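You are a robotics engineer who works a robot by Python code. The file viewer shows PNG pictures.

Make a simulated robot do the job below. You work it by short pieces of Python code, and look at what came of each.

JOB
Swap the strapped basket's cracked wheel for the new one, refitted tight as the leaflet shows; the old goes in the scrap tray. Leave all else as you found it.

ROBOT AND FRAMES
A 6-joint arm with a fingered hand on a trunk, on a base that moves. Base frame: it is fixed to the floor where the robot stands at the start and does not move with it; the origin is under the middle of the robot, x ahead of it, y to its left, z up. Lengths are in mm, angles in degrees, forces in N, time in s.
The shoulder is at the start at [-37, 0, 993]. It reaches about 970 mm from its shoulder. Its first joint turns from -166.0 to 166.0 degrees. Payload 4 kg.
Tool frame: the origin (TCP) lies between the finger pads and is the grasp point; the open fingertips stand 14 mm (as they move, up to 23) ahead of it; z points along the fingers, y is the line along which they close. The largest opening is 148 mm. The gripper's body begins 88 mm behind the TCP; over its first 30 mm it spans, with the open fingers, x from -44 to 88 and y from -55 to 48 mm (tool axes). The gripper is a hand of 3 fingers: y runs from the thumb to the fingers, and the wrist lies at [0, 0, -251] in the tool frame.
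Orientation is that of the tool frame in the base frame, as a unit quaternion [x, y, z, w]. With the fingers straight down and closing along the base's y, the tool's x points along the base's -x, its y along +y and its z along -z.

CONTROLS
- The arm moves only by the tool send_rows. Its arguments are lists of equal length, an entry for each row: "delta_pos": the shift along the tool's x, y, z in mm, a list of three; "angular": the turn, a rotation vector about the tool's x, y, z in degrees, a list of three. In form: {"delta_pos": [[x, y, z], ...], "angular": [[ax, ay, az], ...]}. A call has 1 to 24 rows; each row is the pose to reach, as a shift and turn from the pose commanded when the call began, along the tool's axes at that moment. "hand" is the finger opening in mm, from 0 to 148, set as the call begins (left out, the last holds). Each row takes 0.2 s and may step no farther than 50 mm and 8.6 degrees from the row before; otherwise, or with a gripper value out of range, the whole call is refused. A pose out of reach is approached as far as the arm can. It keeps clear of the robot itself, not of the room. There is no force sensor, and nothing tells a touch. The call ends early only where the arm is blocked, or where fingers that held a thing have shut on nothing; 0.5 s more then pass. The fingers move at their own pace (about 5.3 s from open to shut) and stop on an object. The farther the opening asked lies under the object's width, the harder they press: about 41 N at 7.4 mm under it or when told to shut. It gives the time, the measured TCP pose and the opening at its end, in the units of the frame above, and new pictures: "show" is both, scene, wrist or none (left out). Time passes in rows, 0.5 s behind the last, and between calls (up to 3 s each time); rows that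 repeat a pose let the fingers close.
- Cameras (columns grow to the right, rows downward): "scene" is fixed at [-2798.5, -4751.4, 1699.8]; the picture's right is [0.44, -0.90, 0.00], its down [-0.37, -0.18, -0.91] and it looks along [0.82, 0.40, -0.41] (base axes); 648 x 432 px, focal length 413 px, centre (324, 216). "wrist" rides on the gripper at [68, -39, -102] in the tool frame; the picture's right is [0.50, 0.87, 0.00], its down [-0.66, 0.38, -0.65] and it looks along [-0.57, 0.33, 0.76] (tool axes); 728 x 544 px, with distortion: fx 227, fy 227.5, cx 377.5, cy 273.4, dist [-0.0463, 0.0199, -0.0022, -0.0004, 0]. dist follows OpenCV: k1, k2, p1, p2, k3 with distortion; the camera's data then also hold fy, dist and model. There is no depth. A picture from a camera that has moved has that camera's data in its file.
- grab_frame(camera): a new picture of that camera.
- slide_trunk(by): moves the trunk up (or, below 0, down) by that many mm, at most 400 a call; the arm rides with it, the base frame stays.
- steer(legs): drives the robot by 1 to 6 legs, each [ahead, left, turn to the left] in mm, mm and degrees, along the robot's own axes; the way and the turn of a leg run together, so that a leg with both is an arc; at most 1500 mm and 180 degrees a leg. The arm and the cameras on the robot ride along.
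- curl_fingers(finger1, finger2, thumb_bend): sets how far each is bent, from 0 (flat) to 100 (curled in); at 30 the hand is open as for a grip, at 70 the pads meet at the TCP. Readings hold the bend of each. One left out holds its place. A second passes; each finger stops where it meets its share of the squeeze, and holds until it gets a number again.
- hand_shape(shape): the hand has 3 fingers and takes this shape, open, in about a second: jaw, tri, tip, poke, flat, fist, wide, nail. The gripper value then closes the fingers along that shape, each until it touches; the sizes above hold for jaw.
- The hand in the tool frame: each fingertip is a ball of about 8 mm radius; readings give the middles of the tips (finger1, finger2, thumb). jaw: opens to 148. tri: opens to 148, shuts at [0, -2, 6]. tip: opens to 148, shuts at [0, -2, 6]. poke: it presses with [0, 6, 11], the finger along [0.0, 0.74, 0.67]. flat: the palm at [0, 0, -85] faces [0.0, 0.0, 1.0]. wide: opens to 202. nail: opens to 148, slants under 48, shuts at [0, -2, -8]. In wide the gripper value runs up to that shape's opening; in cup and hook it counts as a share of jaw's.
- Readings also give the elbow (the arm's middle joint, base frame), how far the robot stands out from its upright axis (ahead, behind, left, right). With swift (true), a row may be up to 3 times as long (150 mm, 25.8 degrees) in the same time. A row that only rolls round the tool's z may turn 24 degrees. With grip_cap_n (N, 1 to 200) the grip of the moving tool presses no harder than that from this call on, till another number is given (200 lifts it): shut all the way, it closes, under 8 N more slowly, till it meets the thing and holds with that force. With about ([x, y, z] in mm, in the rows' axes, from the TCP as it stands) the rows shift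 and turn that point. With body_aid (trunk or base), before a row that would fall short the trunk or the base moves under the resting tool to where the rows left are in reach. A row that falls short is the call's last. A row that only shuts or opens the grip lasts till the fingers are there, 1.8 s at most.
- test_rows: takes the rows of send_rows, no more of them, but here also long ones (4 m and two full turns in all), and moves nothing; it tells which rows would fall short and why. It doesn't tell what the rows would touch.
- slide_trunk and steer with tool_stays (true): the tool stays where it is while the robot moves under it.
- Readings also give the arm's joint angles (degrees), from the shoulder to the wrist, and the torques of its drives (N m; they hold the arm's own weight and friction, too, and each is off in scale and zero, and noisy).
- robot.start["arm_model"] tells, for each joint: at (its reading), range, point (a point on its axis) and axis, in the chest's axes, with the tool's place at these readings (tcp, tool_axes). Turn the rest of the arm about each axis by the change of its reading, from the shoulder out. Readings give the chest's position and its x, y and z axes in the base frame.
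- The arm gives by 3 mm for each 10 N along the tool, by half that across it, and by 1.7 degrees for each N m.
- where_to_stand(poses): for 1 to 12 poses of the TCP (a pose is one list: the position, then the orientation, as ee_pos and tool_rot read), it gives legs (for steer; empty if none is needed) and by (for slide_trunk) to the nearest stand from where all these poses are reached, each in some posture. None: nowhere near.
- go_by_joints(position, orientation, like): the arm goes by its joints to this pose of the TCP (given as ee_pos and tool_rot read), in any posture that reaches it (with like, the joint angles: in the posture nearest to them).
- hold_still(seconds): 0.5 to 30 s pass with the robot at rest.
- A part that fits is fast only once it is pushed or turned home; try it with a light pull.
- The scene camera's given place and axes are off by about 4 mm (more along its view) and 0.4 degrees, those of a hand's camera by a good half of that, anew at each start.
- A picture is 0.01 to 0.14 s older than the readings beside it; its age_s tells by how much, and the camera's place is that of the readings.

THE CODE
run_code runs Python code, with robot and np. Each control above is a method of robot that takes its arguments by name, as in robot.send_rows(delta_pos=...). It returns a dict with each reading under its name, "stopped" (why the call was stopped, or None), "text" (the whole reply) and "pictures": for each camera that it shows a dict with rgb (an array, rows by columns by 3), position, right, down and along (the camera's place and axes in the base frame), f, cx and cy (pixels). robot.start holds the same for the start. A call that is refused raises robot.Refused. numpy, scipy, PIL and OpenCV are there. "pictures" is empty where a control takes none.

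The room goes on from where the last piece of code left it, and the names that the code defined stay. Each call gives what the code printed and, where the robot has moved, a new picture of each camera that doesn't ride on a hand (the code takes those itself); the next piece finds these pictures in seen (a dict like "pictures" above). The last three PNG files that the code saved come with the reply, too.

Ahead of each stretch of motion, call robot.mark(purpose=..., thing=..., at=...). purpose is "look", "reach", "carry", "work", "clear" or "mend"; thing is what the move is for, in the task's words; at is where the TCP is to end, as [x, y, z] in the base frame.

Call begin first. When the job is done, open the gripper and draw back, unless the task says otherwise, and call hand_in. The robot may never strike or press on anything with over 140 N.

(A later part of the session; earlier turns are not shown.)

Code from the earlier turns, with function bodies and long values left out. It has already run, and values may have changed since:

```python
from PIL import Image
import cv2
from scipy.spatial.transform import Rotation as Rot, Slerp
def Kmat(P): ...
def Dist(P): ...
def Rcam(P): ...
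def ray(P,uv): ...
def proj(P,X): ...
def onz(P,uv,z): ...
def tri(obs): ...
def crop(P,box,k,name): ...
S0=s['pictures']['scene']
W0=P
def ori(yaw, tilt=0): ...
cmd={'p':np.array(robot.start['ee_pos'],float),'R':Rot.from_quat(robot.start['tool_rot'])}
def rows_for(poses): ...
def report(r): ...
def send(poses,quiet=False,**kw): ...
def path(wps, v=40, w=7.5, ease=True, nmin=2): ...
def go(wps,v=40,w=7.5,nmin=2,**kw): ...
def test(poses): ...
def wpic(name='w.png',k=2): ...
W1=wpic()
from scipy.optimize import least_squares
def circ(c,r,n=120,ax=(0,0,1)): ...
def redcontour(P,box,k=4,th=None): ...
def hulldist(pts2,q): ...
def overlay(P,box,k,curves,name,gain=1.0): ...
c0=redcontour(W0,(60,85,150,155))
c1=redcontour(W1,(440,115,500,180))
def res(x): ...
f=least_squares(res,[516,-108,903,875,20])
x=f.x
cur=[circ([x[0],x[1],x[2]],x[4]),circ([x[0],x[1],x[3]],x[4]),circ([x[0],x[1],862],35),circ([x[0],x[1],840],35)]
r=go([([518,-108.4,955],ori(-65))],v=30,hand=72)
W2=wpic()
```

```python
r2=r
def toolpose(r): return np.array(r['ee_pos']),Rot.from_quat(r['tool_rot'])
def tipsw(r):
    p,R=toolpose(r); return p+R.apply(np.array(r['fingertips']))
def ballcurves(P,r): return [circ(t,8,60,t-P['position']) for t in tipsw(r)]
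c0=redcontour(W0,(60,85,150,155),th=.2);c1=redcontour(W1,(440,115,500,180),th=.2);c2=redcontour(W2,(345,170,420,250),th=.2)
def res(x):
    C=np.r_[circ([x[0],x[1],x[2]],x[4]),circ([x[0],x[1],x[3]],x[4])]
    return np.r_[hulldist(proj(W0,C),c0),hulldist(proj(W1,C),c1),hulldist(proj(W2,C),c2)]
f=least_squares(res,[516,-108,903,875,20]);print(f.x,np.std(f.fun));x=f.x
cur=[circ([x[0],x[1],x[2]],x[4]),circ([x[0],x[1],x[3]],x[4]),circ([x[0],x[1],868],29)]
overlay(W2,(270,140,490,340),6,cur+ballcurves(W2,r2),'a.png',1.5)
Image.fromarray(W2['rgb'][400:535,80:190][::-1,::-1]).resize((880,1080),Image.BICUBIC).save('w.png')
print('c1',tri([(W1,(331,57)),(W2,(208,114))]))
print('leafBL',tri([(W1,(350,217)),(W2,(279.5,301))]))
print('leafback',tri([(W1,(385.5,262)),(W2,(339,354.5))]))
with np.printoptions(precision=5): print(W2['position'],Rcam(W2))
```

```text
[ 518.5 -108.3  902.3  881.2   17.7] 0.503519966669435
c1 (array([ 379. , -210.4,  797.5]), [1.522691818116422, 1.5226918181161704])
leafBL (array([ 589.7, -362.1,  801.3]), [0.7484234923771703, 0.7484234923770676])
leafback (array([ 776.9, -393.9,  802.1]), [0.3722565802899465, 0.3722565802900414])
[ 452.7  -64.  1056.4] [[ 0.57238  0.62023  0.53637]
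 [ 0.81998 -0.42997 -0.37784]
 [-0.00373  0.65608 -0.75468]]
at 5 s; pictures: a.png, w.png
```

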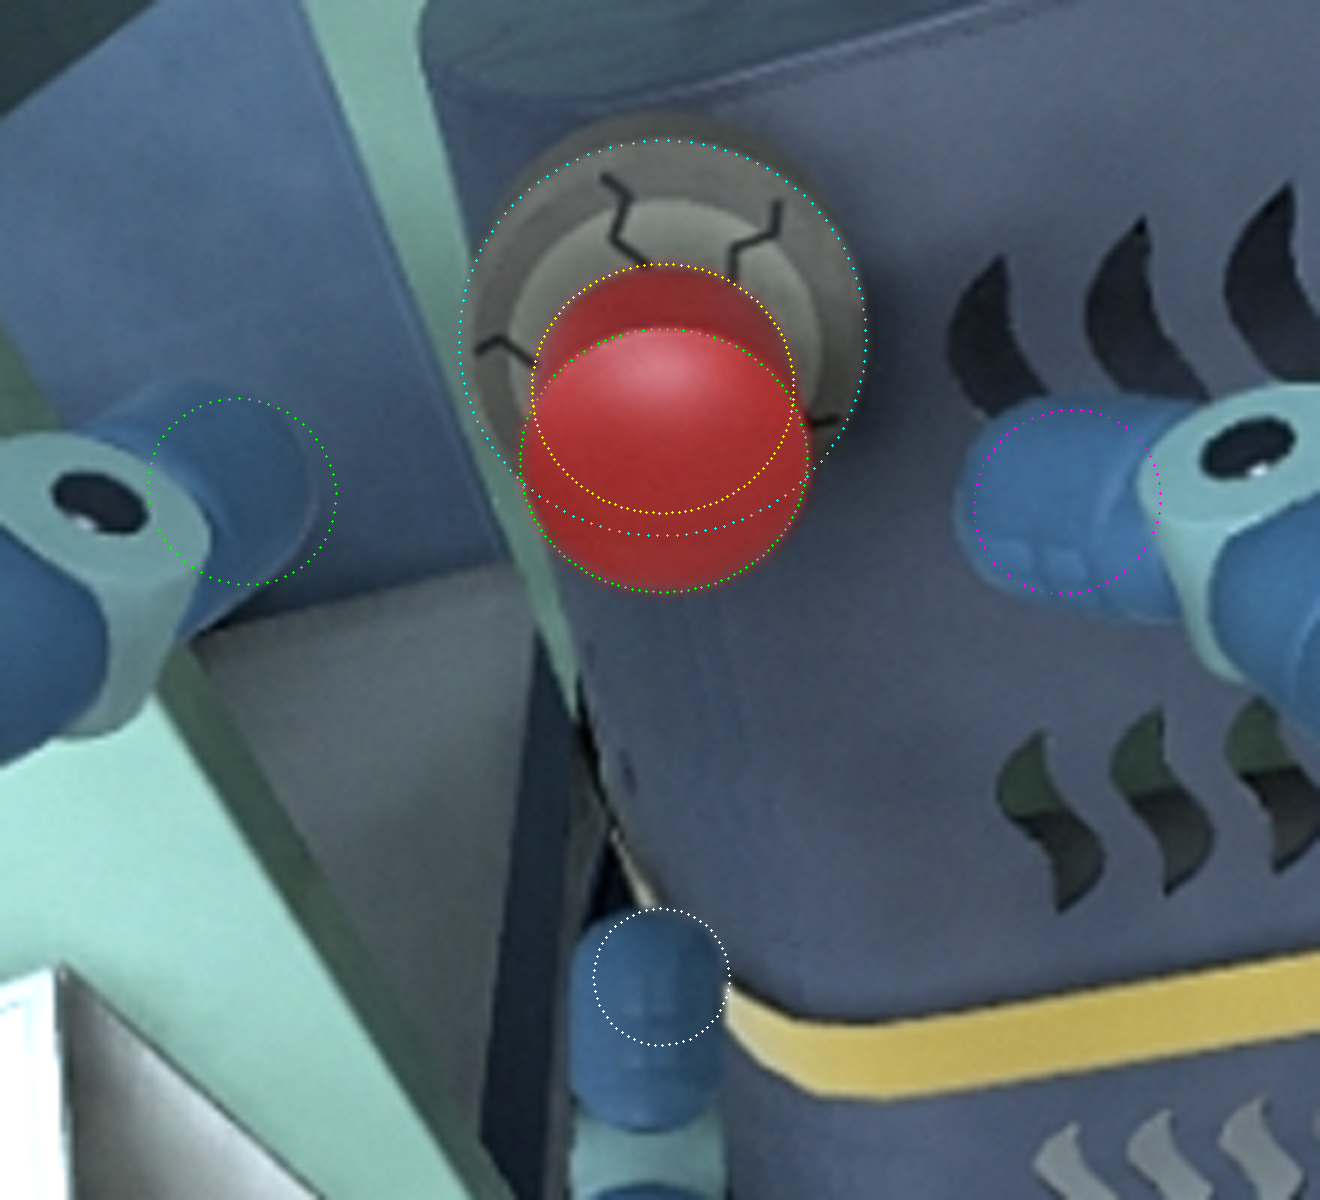

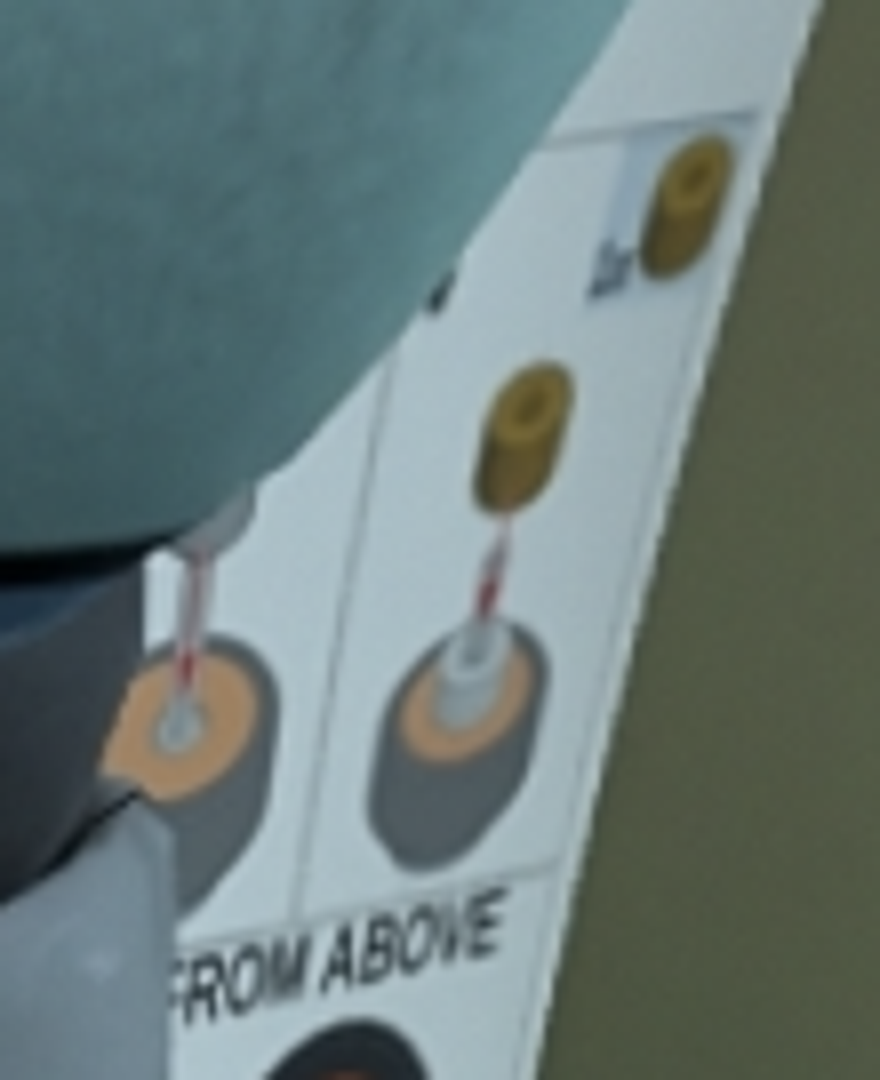

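```python
def center(r):
    T=np.array(r['fingertips']); A=np.c_[2*T[:,:2],np.ones(3)]; b=(T[:,:2]**2).sum(1)
    s=np.linalg.solve(A,b); rad=np.sqrt(s[2]+s[0]**2+s[1]**2)
    p,R=toolpose(r); c=np.r_[s[:2],T[:,2].mean()]
    print('   tips',r['fingertips'],'centre(tool)',np.round(c,2).tolist(),'dia',round(2*(rad-8),1),'world',np.round(p+R.apply(c),2).tolist())
    return c
def hold(n=1,**kw): return send([(cmd['p'],cmd['R'])]*n,**kw)
r=go([([519.5,-107.5,897],ori(-65))],v=18,hand=52); r3=r; W3=wpic(None); center(r)
overlay(W3,(270,160,490,360),6,cur+ballcurves(W3,r3),'a.png',1.5);
```

```text
t 6.5 stop None pos [522.4, -110.3, 896.1] err [ 2.9 -2.8 -0.9] roterr [-0.32, -0.07, 0.16] grip 51.5
   q [11.7, 24.0, 0.0, 83.1, 2.3, 61.6, -37.7] tau [-0.33, -19.44, 1.02, -6.5, -0.1, -0.01, 0.04]
   tips [[29.1, 16.2, 5.7], [-28.9, 16.0, 6.3], [-0.4, -34.0, 6.4]] centre(tool) [0.16, -0.56, 6.13] dia 50.9 world [521.83, -110.43, 889.97]
at 6 s; pictures: scene, a.png
```

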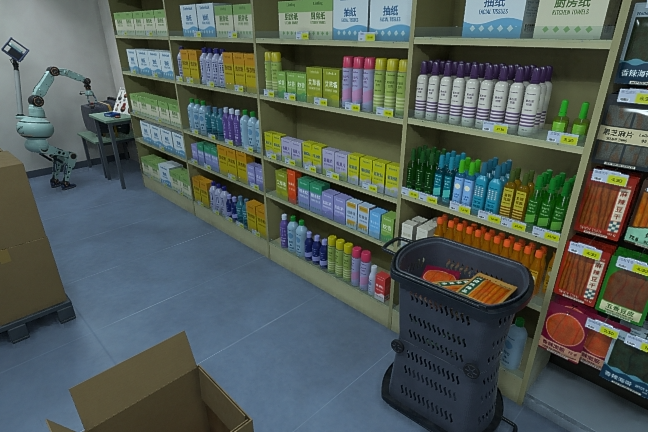

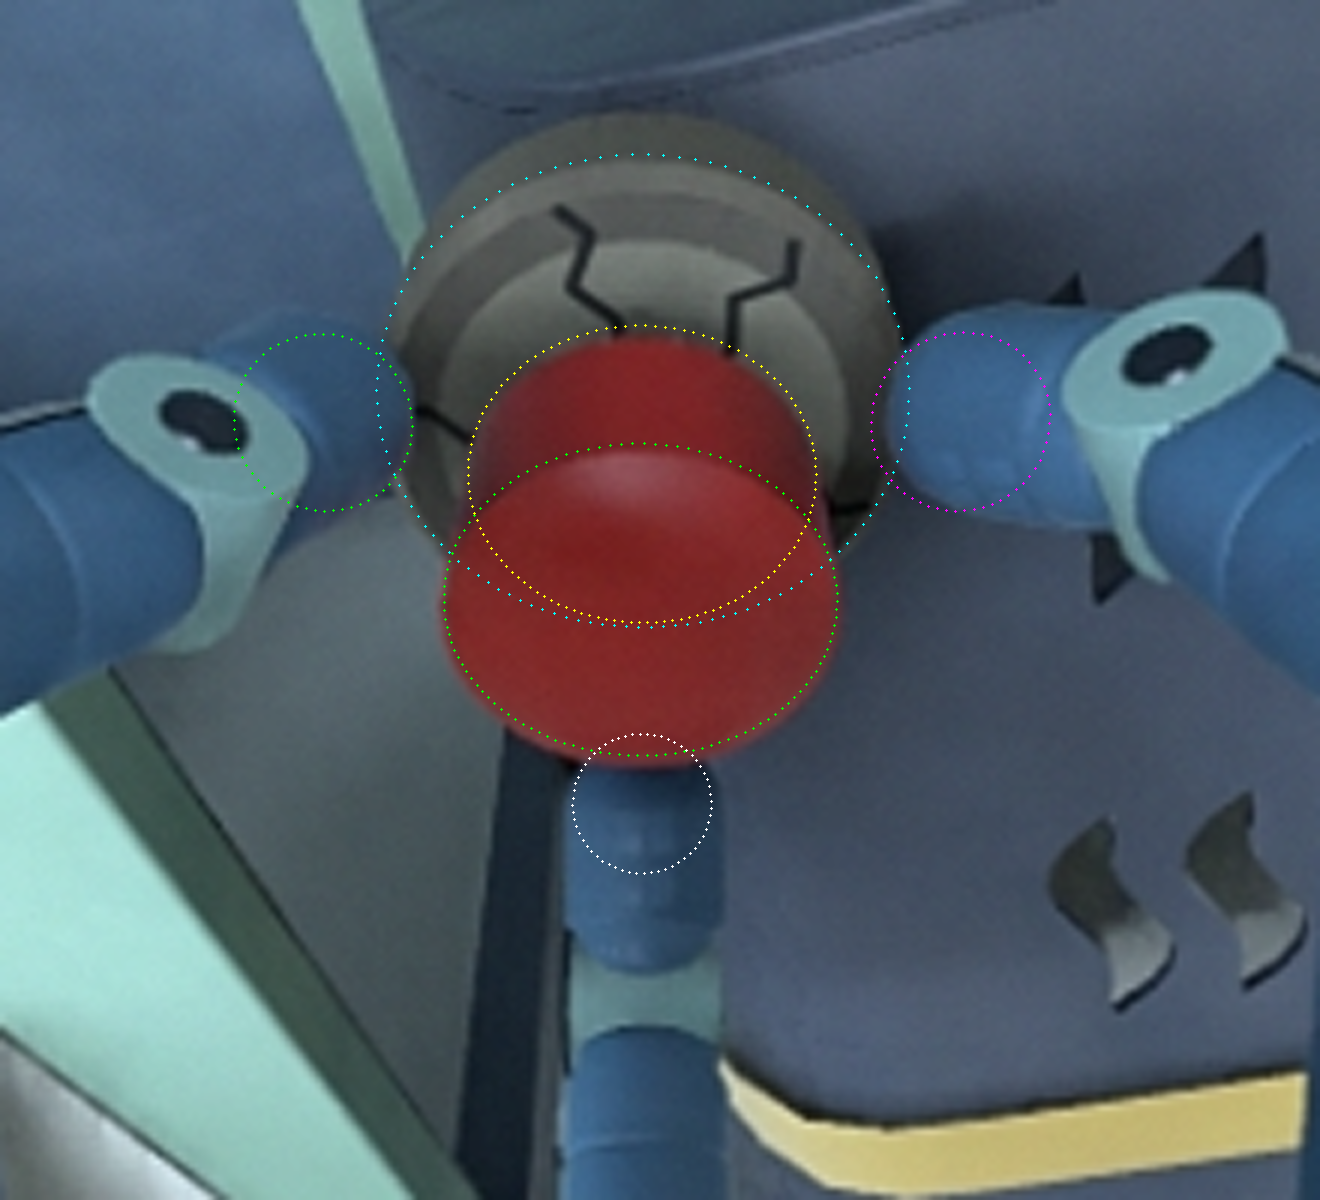

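```python
print(r['text'])
g=robot.grab_frame(camera='wrist'); print({k:v for k,v in g.items() if k!='pictures'}); W3b=g['pictures']['wrist']
print(W3['position'],W3b['position'],W3['age_s'],W3b['age_s'])
AM=robot.start['arm_model']
def fk(r,q=None,full=False):
    q=np.array(r['joint angles'] if q is None else q); T=np.eye(4); axes=[]
    C=np.eye(4); C[:3,:3]=np.array(r['chest axes']).T; C[:3,3]=r['chest position']
    for i in range(7):
        a=np.array(AM['axis'][i]); p=np.array(AM['point'][i])
        M=C@T; axes.append((M[:3,:3]@p+M[:3,3],M[:3,:3]@a))
        if np.linalg.norm(a)<.5: continue
        R=Rot.from_rotvec(a/np.linalg.norm(a)*np.radians(q[i]-AM['at'][i])).as_matrix()
        E=np.eye(4);E[:3,:3]=R;E[:3,3]=p-R@p; T=T@E
    M=C@T; tcp=M[:3,:3]@AM['tcp']+M[:3,3]
    Rt=M[:3,:3]@np.array(AM['tool_axes']).T
    return (tcp,Rt,axes) if full else tcp
for rr in (robot.start,r2,r3): print(fk(rr),rr['ee_pos'])
overlay(W3b,(270,160,490,360),6,cur+ballcurves(W3b,r3),'a.png',1.5);
```

```text
time_s: 6.5
ee_pos: [522.4, -110.3, 896.1]
tool_rot: [0.536, 0.844, -0.002, 0.002]
grip_width: 51.5
shape: jaw
bend: [56.0, 56.0, 56.0]
fingertips: [[29.1, 16.2, 5.7], [-28.9, 16.0, 6.3], [-0.4, -34.0, 6.4]]
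joint angles: [11.7, 24.0, 0.0, 83.1, 2.3, 61.6, -37.7]
joint torques: [-0.33, -19.44, 1.02, -6.5, -0.1, -0.01, 0.04]
elbow: [208.3, -36.2, 1276.4]
joints allow a turn about the tool's z of: [210.0, -130.0]
trunk travel left (down, up): [-142.0, 174.0]
robot x, y, heading: [0.3, -2.3, 0.0]
stands out: [586.0, 316.0, 360.0, 260.0]
chest position: [-65.7, 0.1, 998.8]
chest axes: [[0.9801, 0.0, -0.1987], [0.0, 1.0, 0.0], [0.1987, 0.0, 0.9801]]
{'stopped': None, 'text': 'taken', 'taken': ''}
[456.5 -63.8 999.4] [456.5 -63.8 999.4] 0.034 0.034
[ 409.5  170.6 1085. ] [407.8, 169.9, 1086.3]
[ 518.8 -109.   953.1] [518.4, -108.8, 954.4]
[ 523.  -108.3  895.3] [522.4, -110.3, 896.1]
at 6 s; pictures: a.png
```

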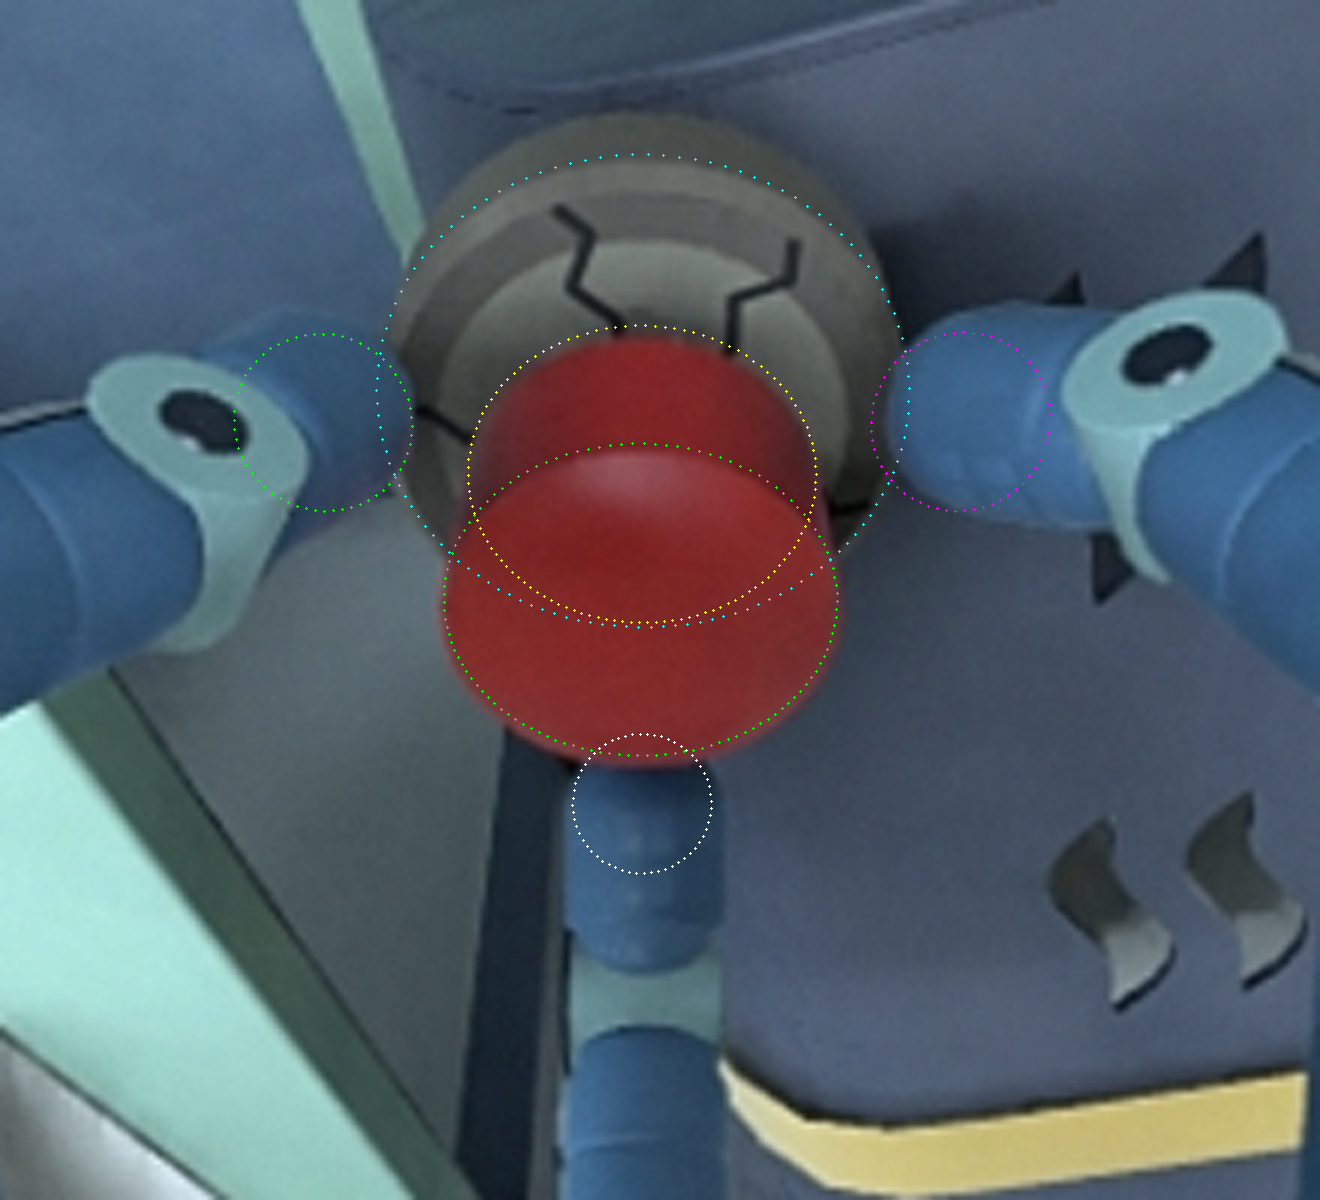

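```python
p=cmd['p']+[-1.6,1.1,0.3]
r=send([(p,cmd['R'])]*5,hand=0,grip_cap_n=30); r4=r; center(r); W4=wpic(None)
CAM_T=np.array([68,-39.26,-102.])
RC_T=Rot.from_quat(robot.start['tool_rot']).inv().as_matrix()@Rcam(W0)
def camtcp(P):
    Rt=Rcam(P)@RC_T.T; return P['position']-Rt@CAM_T
for P in (W0,W1,W2,W3,W4): print(camtcp(P))
overlay(W4,(270,160,490,360),6,cur+ballcurves(W4,r4),'a.png',1.5);
```

```text
t 8.0 stop None pos [519.5, -105.4, 896.6] err [ 1.6  1.  -0.7] roterr [-0.41, -0.01, 0.16] grip 29.9
   q [11.7, 23.5, 0.0, 83.8, 2.3, 61.4, -37.7] tau [0.21, -20.52, 1.03, -6.93, -0.05, -0.28, -0.04]
   tips [[19.3, 10.7, 5.6], [-18.3, 11.7, 5.3], [0.1, -22.0, 5.3]] centre(tool) [0.2, -0.07, 5.4] dia 27.9 world [519.35, -105.29, 891.2]
[ 407.8  169.8 1085.3]
[ 419.2 -170.6 1083.9]
[ 517.3 -109.4  954.7]
[ 521.2 -109.2  897.8]
[ 520.3 -108.1  896.5]
at 8 s; pictures: scene, a.png
```

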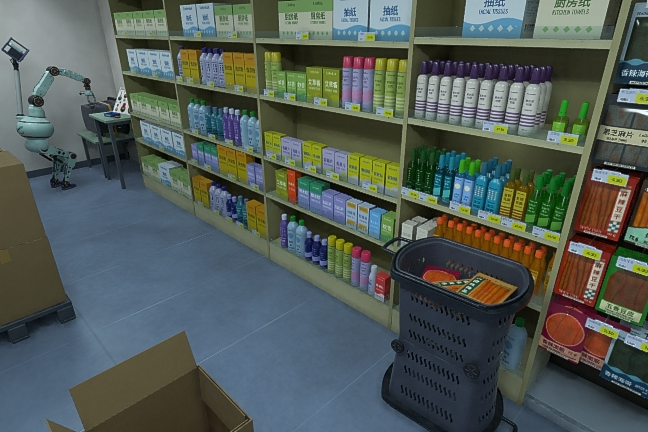

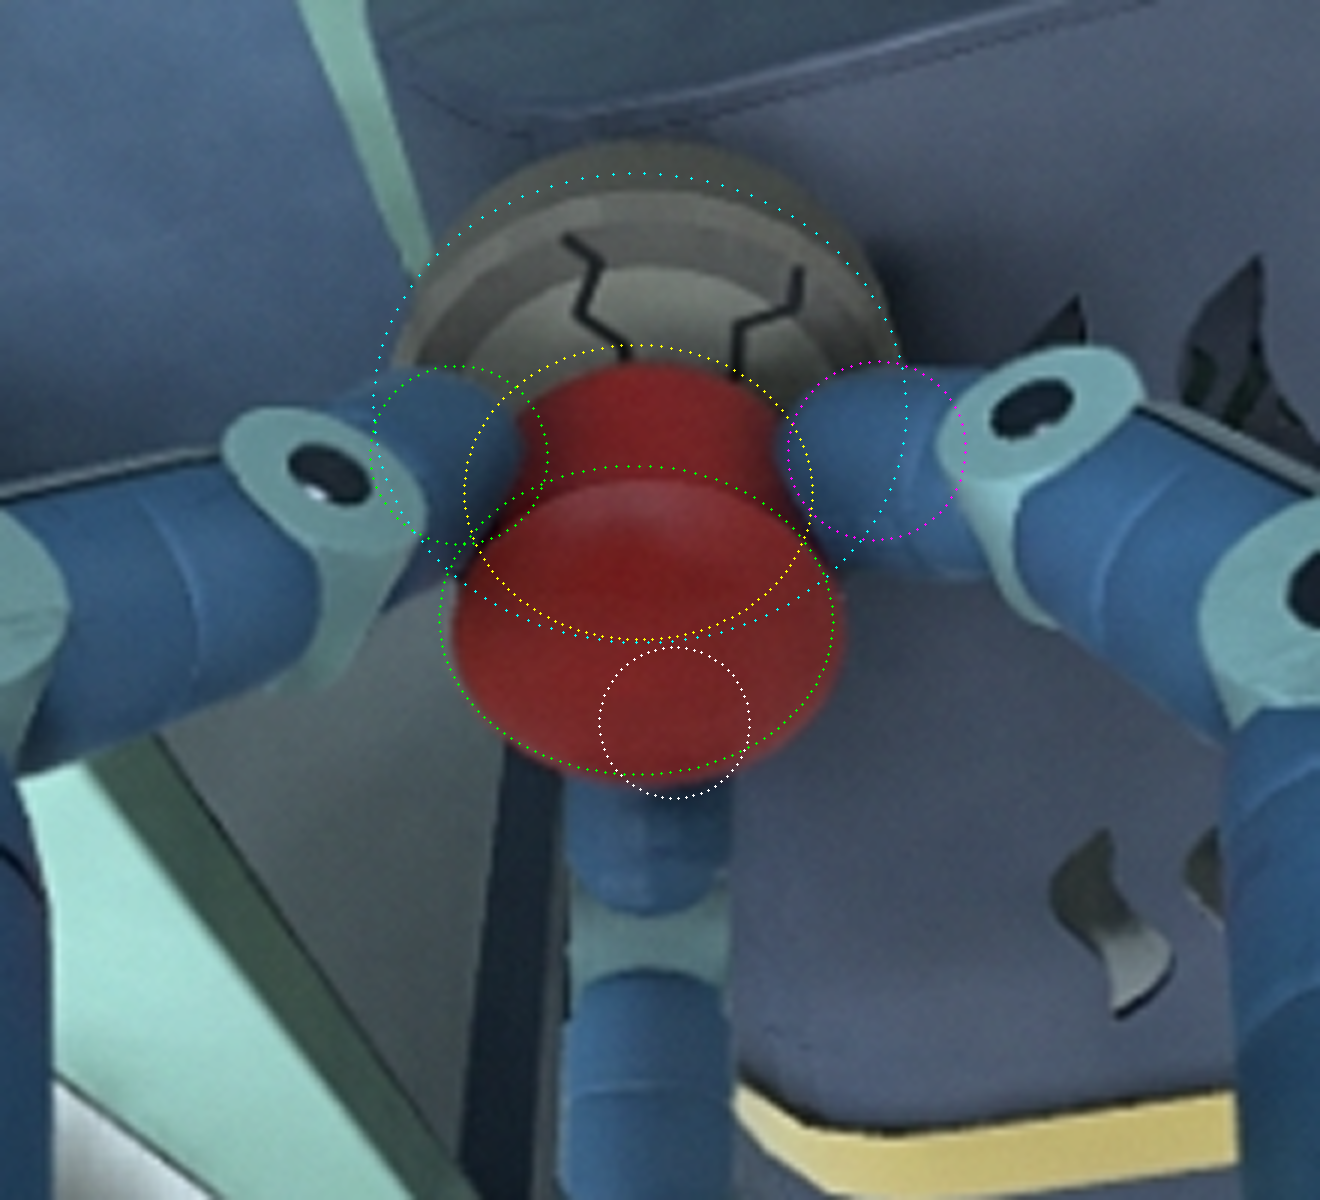

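```python
capgrip=cmd['p'].copy()
robot.mark(purpose='work',thing='red cap',at=(capgrip+[0,0,45]).tolist())
r=send([(capgrip+[0,0,d],cmd['R']) for d in (1.5,4,7,10,14,19,26,35,45)]); r5=r; center(r); W5=wpic(None); print(camtcp(W5))
overlay(W5,(270,140,490,340),6,[],'a.png',1.5);
```

```text
t 10.2 stop None pos [518.2, -107.8, 942.7] err [ 0.3 -1.4  0.4] roterr [-0.22, -0.13, 0.07] grip 30.7
   q [11.8, 20.9, 0.0, 80.4, 2.2, 67.3, -37.6] tau [0.24, -18.36, 0.93, -6.73, -0.15, 0.15, -0.02]
   tips [[19.3, 10.7, 5.6], [-18.3, 11.7, 5.3], [0.1, -22.0, 5.3]] centre(tool) [0.2, -0.07, 5.4] dia 27.9 world [518.06, -107.67, 937.3]
[ 517.8 -107.6  943.1]
at 10 s; pictures: scene, a.png
```

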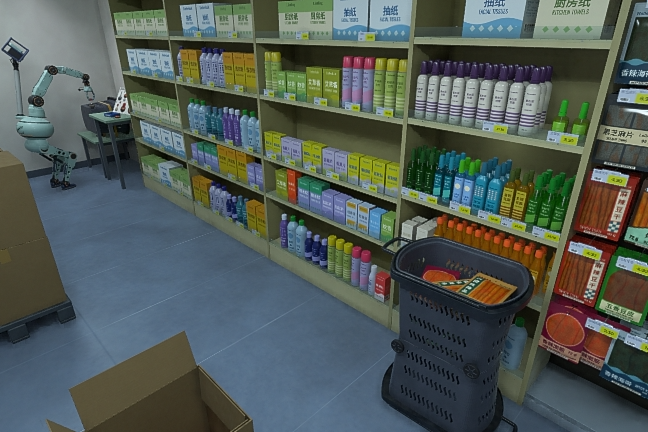

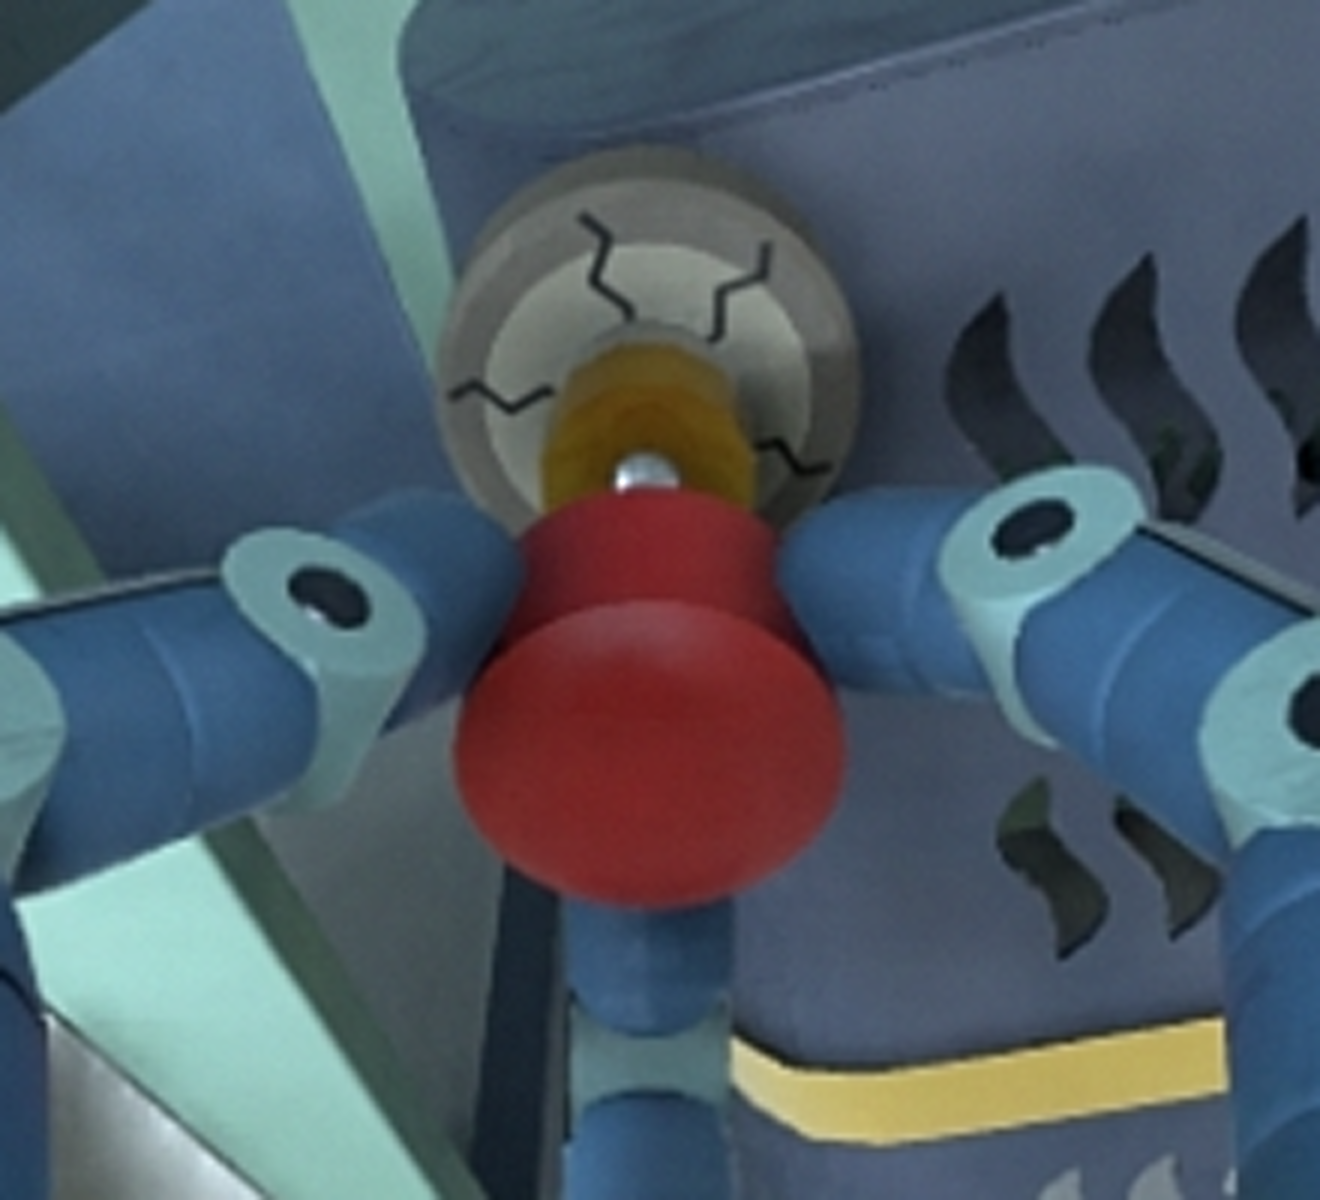

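```python
def ortho(P,z,xr,yr,s=1.0,grid=50,gain=1.2):
    xs=np.arange(xr[1],xr[0],-1/s); ys=np.arange(yr[1],yr[0],-1/s)
    X,Y=np.meshgrid(xs,ys,indexing='ij'); pts=np.c_[X.ravel(),Y.ravel(),np.full(X.size,z)]
    c=(pts-P['position'])@Rcam(P); a=c[:,0]/c[:,2]; b=c[:,1]/c[:,2]; rr=a*a+b*b
    k1,k2,p1,p2,_=Dist(P); g=1+k1*rr+k2*rr*rr
    u=(a*g+2*p1*a*b+p2*(rr+2*a*a))*P['f']+P['cx']; v=(b*g+p1*(rr+2*b*b)+2*p2*a*b)*P['fy']+P['cy']
    u[c[:,2]<1]=-10
    im=cv2.remap(P['rgb'],u.reshape(X.shape).astype(np.float32),v.reshape(X.shape).astype(np.float32),cv2.INTER_CUBIC)
    im=np.clip(im*float(gain),0,255).astype(np.uint8)
    if grid:
        for gx in range(int(np.ceil(xr[0]/grid))*grid,xr[1],grid):
            i=int((xr[1]-gx)*s); im[i:i+1,::3]=255; cv2.putText(im,str(gx),(2,i-2),0,.45,(255,255,0))
        for gy in range(int(np.ceil(yr[0]/grid))*grid,yr[1],grid):
            j=int((yr[1]-gy)*s); im[::3,j:j+1]=255; cv2.putText(im,str(gy),(j+2,12),0,.45,(255,255,0))
    return im
Image.fromarray(np.vstack([ortho(W1,800,(150,700),(-900,-100),1.3),ortho(W5,800,(150,700),(-900,-100),1.3)])).save('a.png')
Image.fromarray(W5['rgb']).resize((1456,1088),Image.LANCZOS).save('w.png')
```

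```text
at 10 s; pictures: a.png, w.png
```

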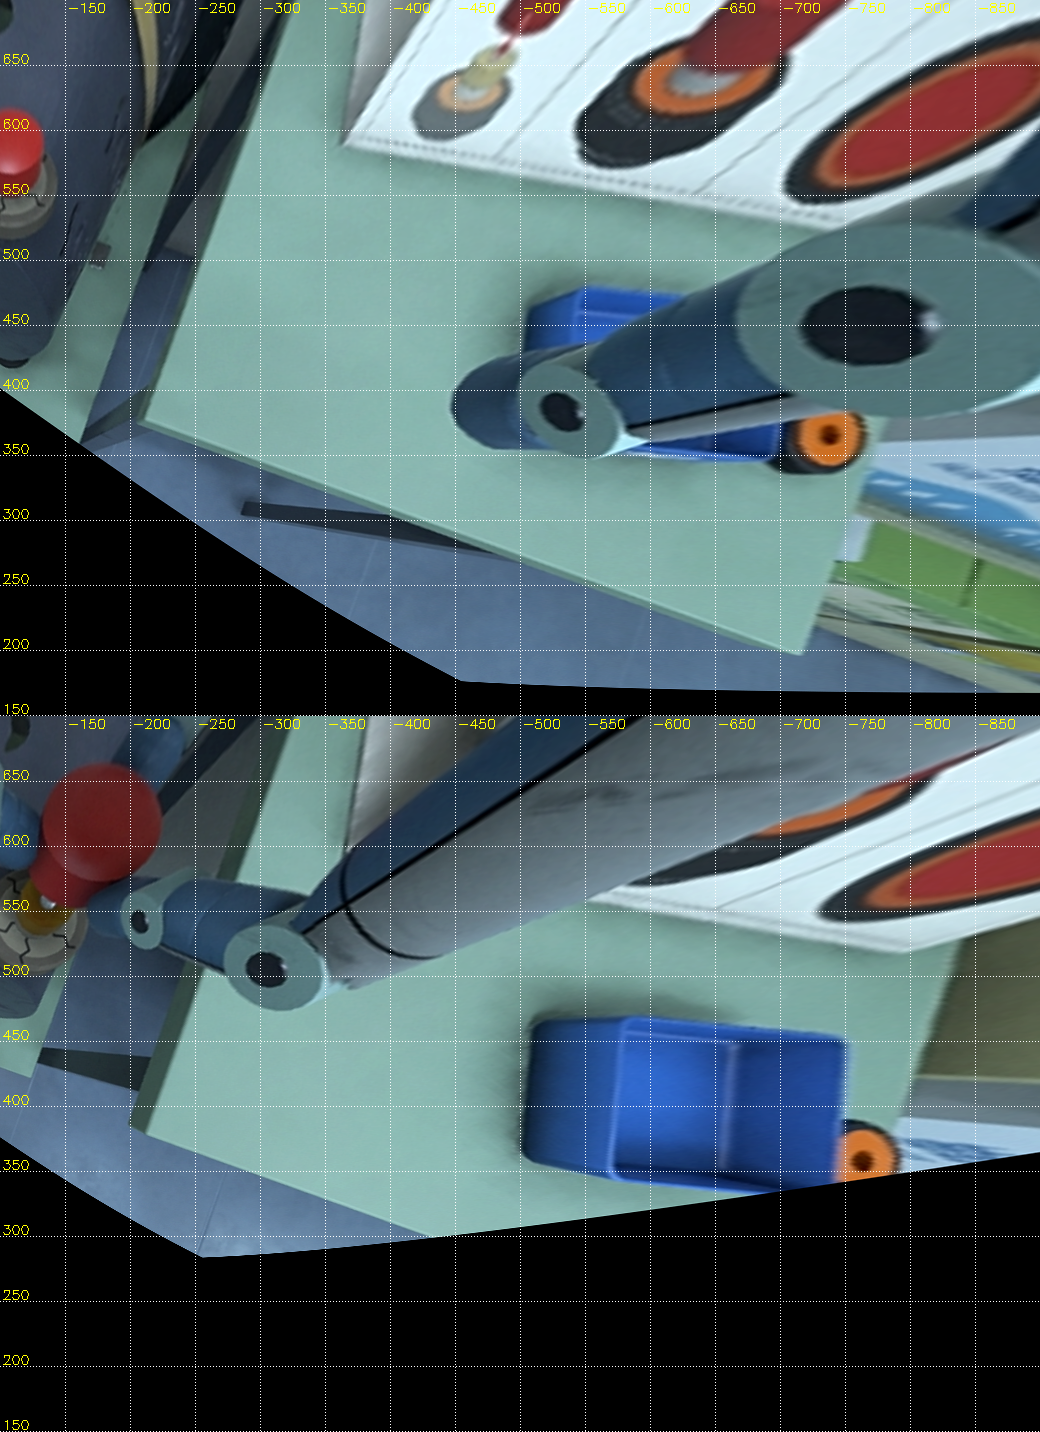

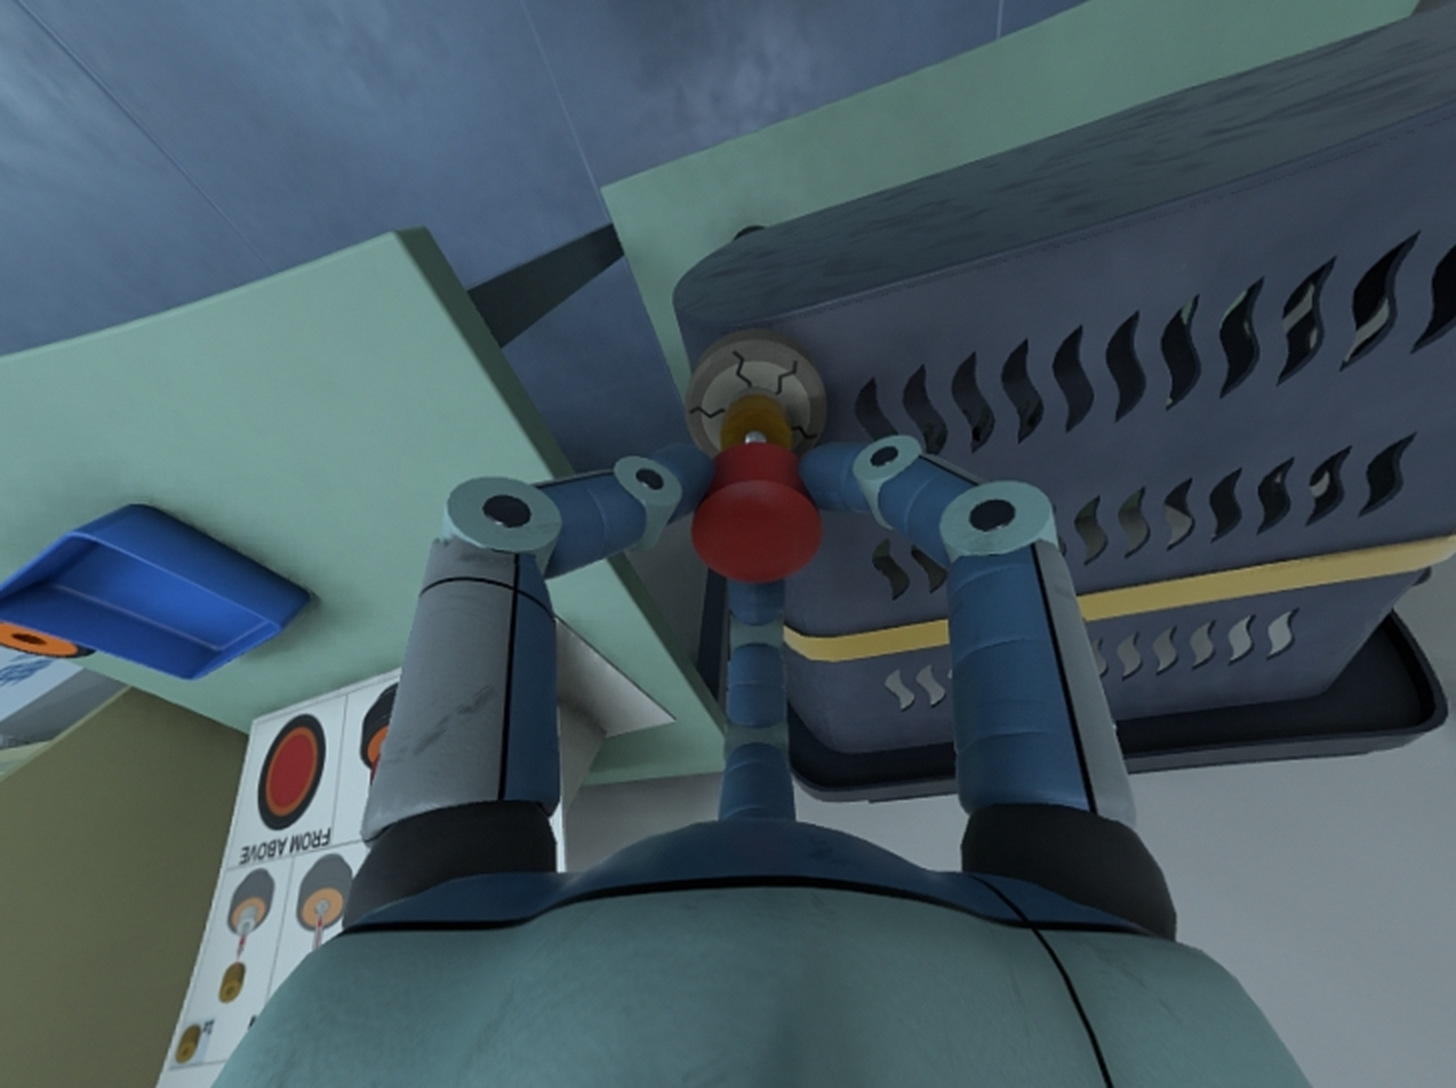

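```python
CAP=np.array([400,-405,815.])
robot.mark(purpose='carry',thing='red cap',at=CAP.tolist())
r=go([([470,-230,940],ori(-75)),([403,-398,870],ori(-90)),(CAP+[0,0,14],ori(-90))],v=38); r6=r; W6=wpic(); print(camtcp(W6))
```

```text
t 13.1 stop None pos [401.5, -405.3, 828.8] err [ 1.5 -0.3 -0.2] roterr [-0.24, -0.08, 0.08] grip 31.0
   q [44.4, 35.5, 0.0, 79.6, 9.4, 57.0, -49.0] tau [1.7, -21.94, 1.06, -5.92, -0.17, 0.02, 0.04]
[ 401.5 -404.8  829. ]
at 13 s; pictures: scene, w.png
```

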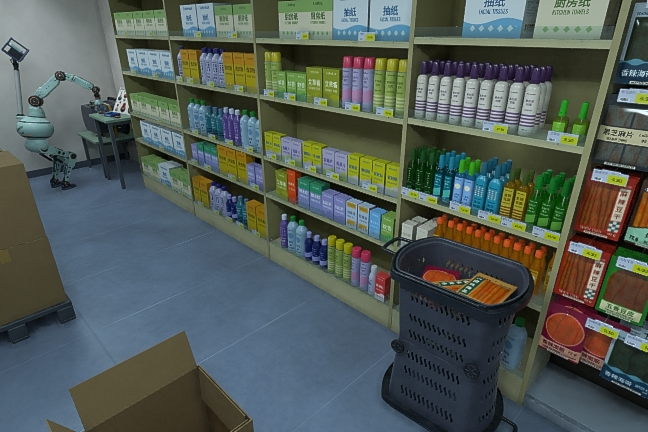

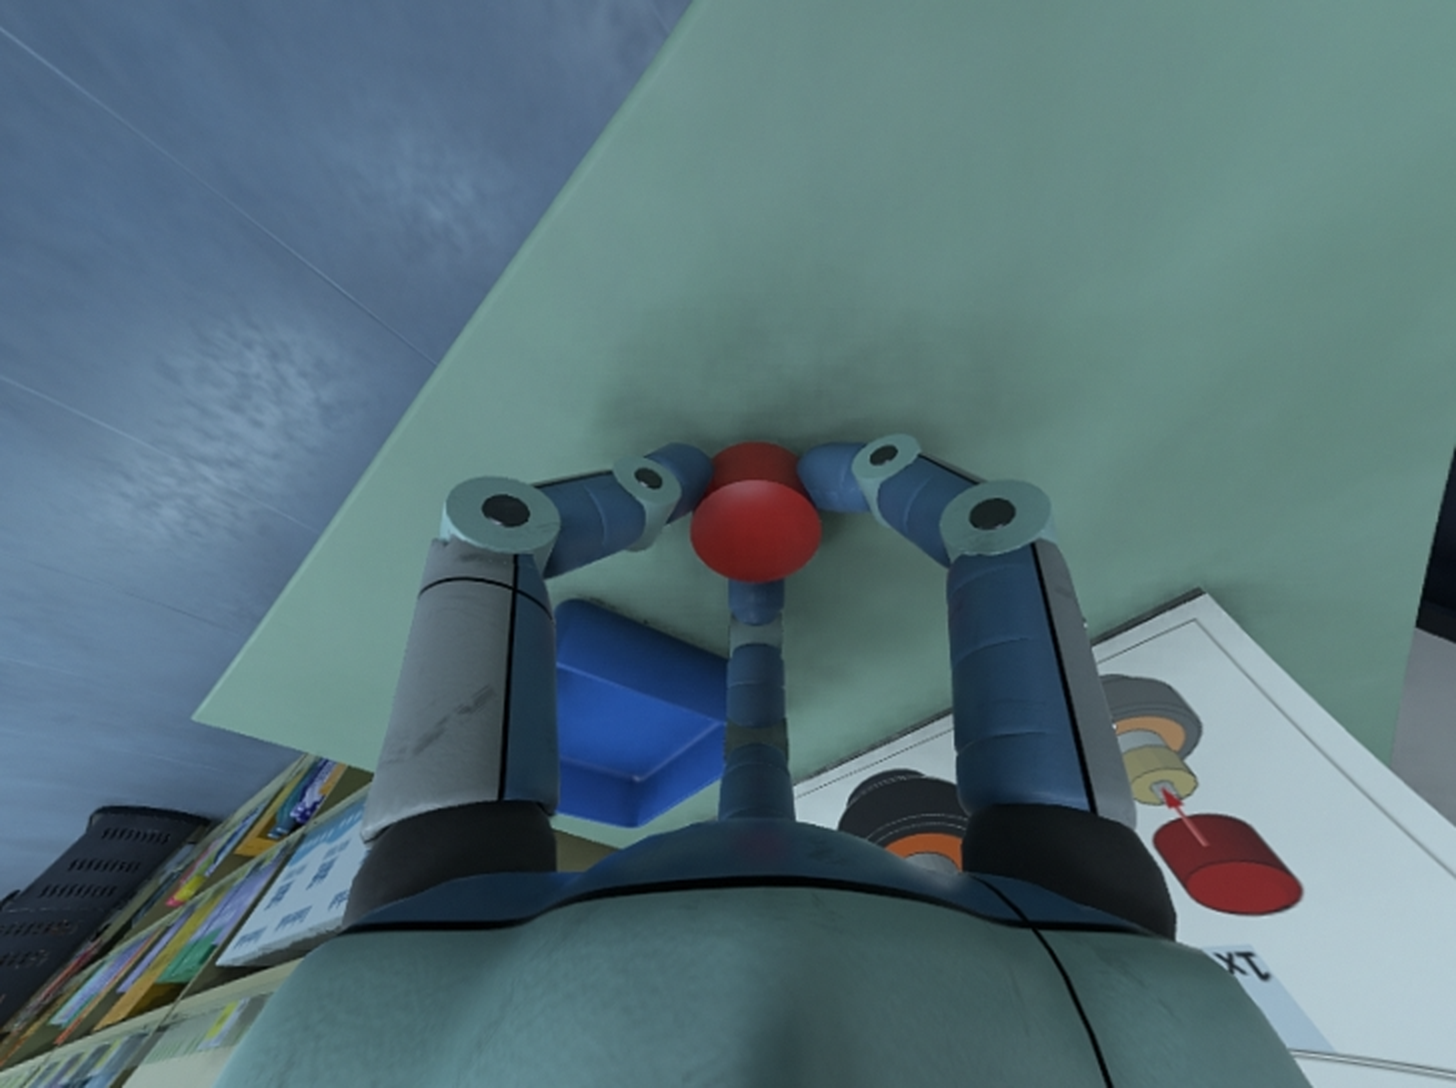

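```python
print('leafBL',tri([(W1,(350,217)),(W2,(279.5,301)),(W6,(602.5,296))]))
print('c2',tri([(W1,(38,164)),(W6,(96,358.5))]))
r=send([(CAP+[0,0,d],cmd['R']) for d in (8,3,0)]); W7=wpic(None); print(camtcp(W7)); center(r)
a=overlay(W6,(300,190,460,320),5,[],None,1.4);b=overlay(W7,(300,190,460,320),5,[],None,1.4)
Image.fromarray(np.hstack([a,b])).save('a.png')
```

```text
leafBL (array([ 587.8, -359.1,  805.3]), [1.4921999710259415, 0.9426626773558499, 1.2583537520397536])
c2 (array([ 196.8, -718.8,  797.9]), [1.3733981199911742, 1.3733981199910965])
t 14.0 stop None pos [400.5, -406.1, 814.5] err [ 0.5 -1.1 -0.5] roterr [-0.24, -0.08, 0.08] grip 31.0
   q [44.3, 36.5, 0.0, 80.1, 9.6, 55.4, -49.3] tau [2.35, -21.1, 0.95, -6.32, -0.11, 0.08, -0.03]
[ 400.4 -406.3  814.7]
   tips [[18.4, 11.4, 5.1], [-18.3, 11.7, 5.3], [0.1, -22.0, 5.3]] centre(tool) [-0.05, -0.21, 5.23] dia 27.6 world [400.3, -406.17, 809.27]
at 14 s; pictures: scene, a.png
```

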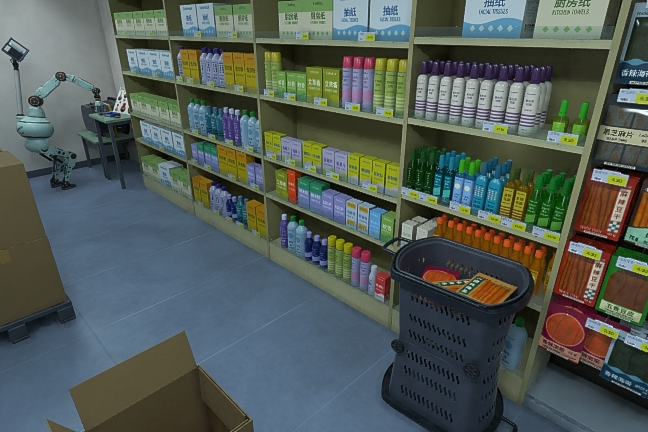

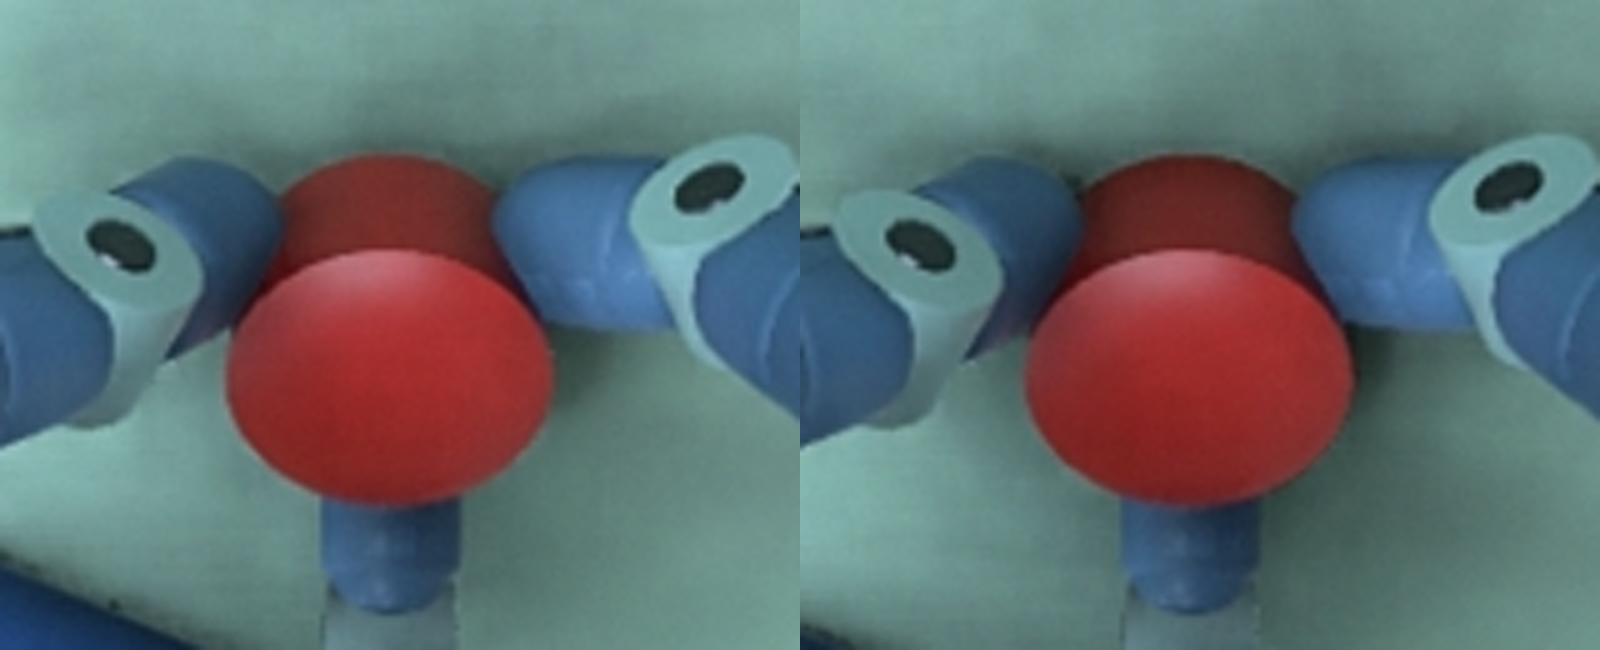

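```python
r=send([(CAP+[0,0,-1.5],cmd['R'])]); W7=wpic(None); print(camtcp(W7))
robot.mark(purpose='clear',thing='red cap',at=(CAP+[0,0,50]).tolist())
r=hold(2,hand=50); r8=r; W8=wpic(None); print(camtcp(W8)); center(r)
a=overlay(W7,(300,190,460,320),5,[],None,1.4);b=overlay(W8,(300,190,460,320),5,[],None,1.4)
Image.fromarray(np.hstack([a,b])).save('a.png')
```

```text
t 14.7 stop None pos [400.6, -406.0, 814.3] err [ 0.6 -1.   0.8] roterr [-0.16, -0.16, 0.08] grip 31.4
   q [44.3, 36.6, 0.0, 80.1, 9.6, 55.4, -49.3] tau [2.02, -19.9, 0.84, -5.92, -0.28, 0.1, 0.03]
[ 400.4 -406.2  814.5]
t 16.8 stop None pos [400.2, -407.0, 813.8] err [ 0.2 -2.   0.3] roterr [-0.24, -0.08, 0.08] grip 45.4
   q [44.3, 36.7, 0.0, 79.8, 9.6, 55.4, -49.2] tau [1.95, -20.41, 0.87, -5.57, -0.23, 0.18, 0.05]
[ 400.3 -406.9  815.5]
   tips [[23.3, 13.3, 4.9], [-22.5, 12.6, 5.3], [0.5, -28.8, 4.6]] centre(tool) [0.62, -1.64, 4.93] dia 38.3 world [398.56, -406.4, 808.86]
at 17 s; pictures: scene, a.png
```

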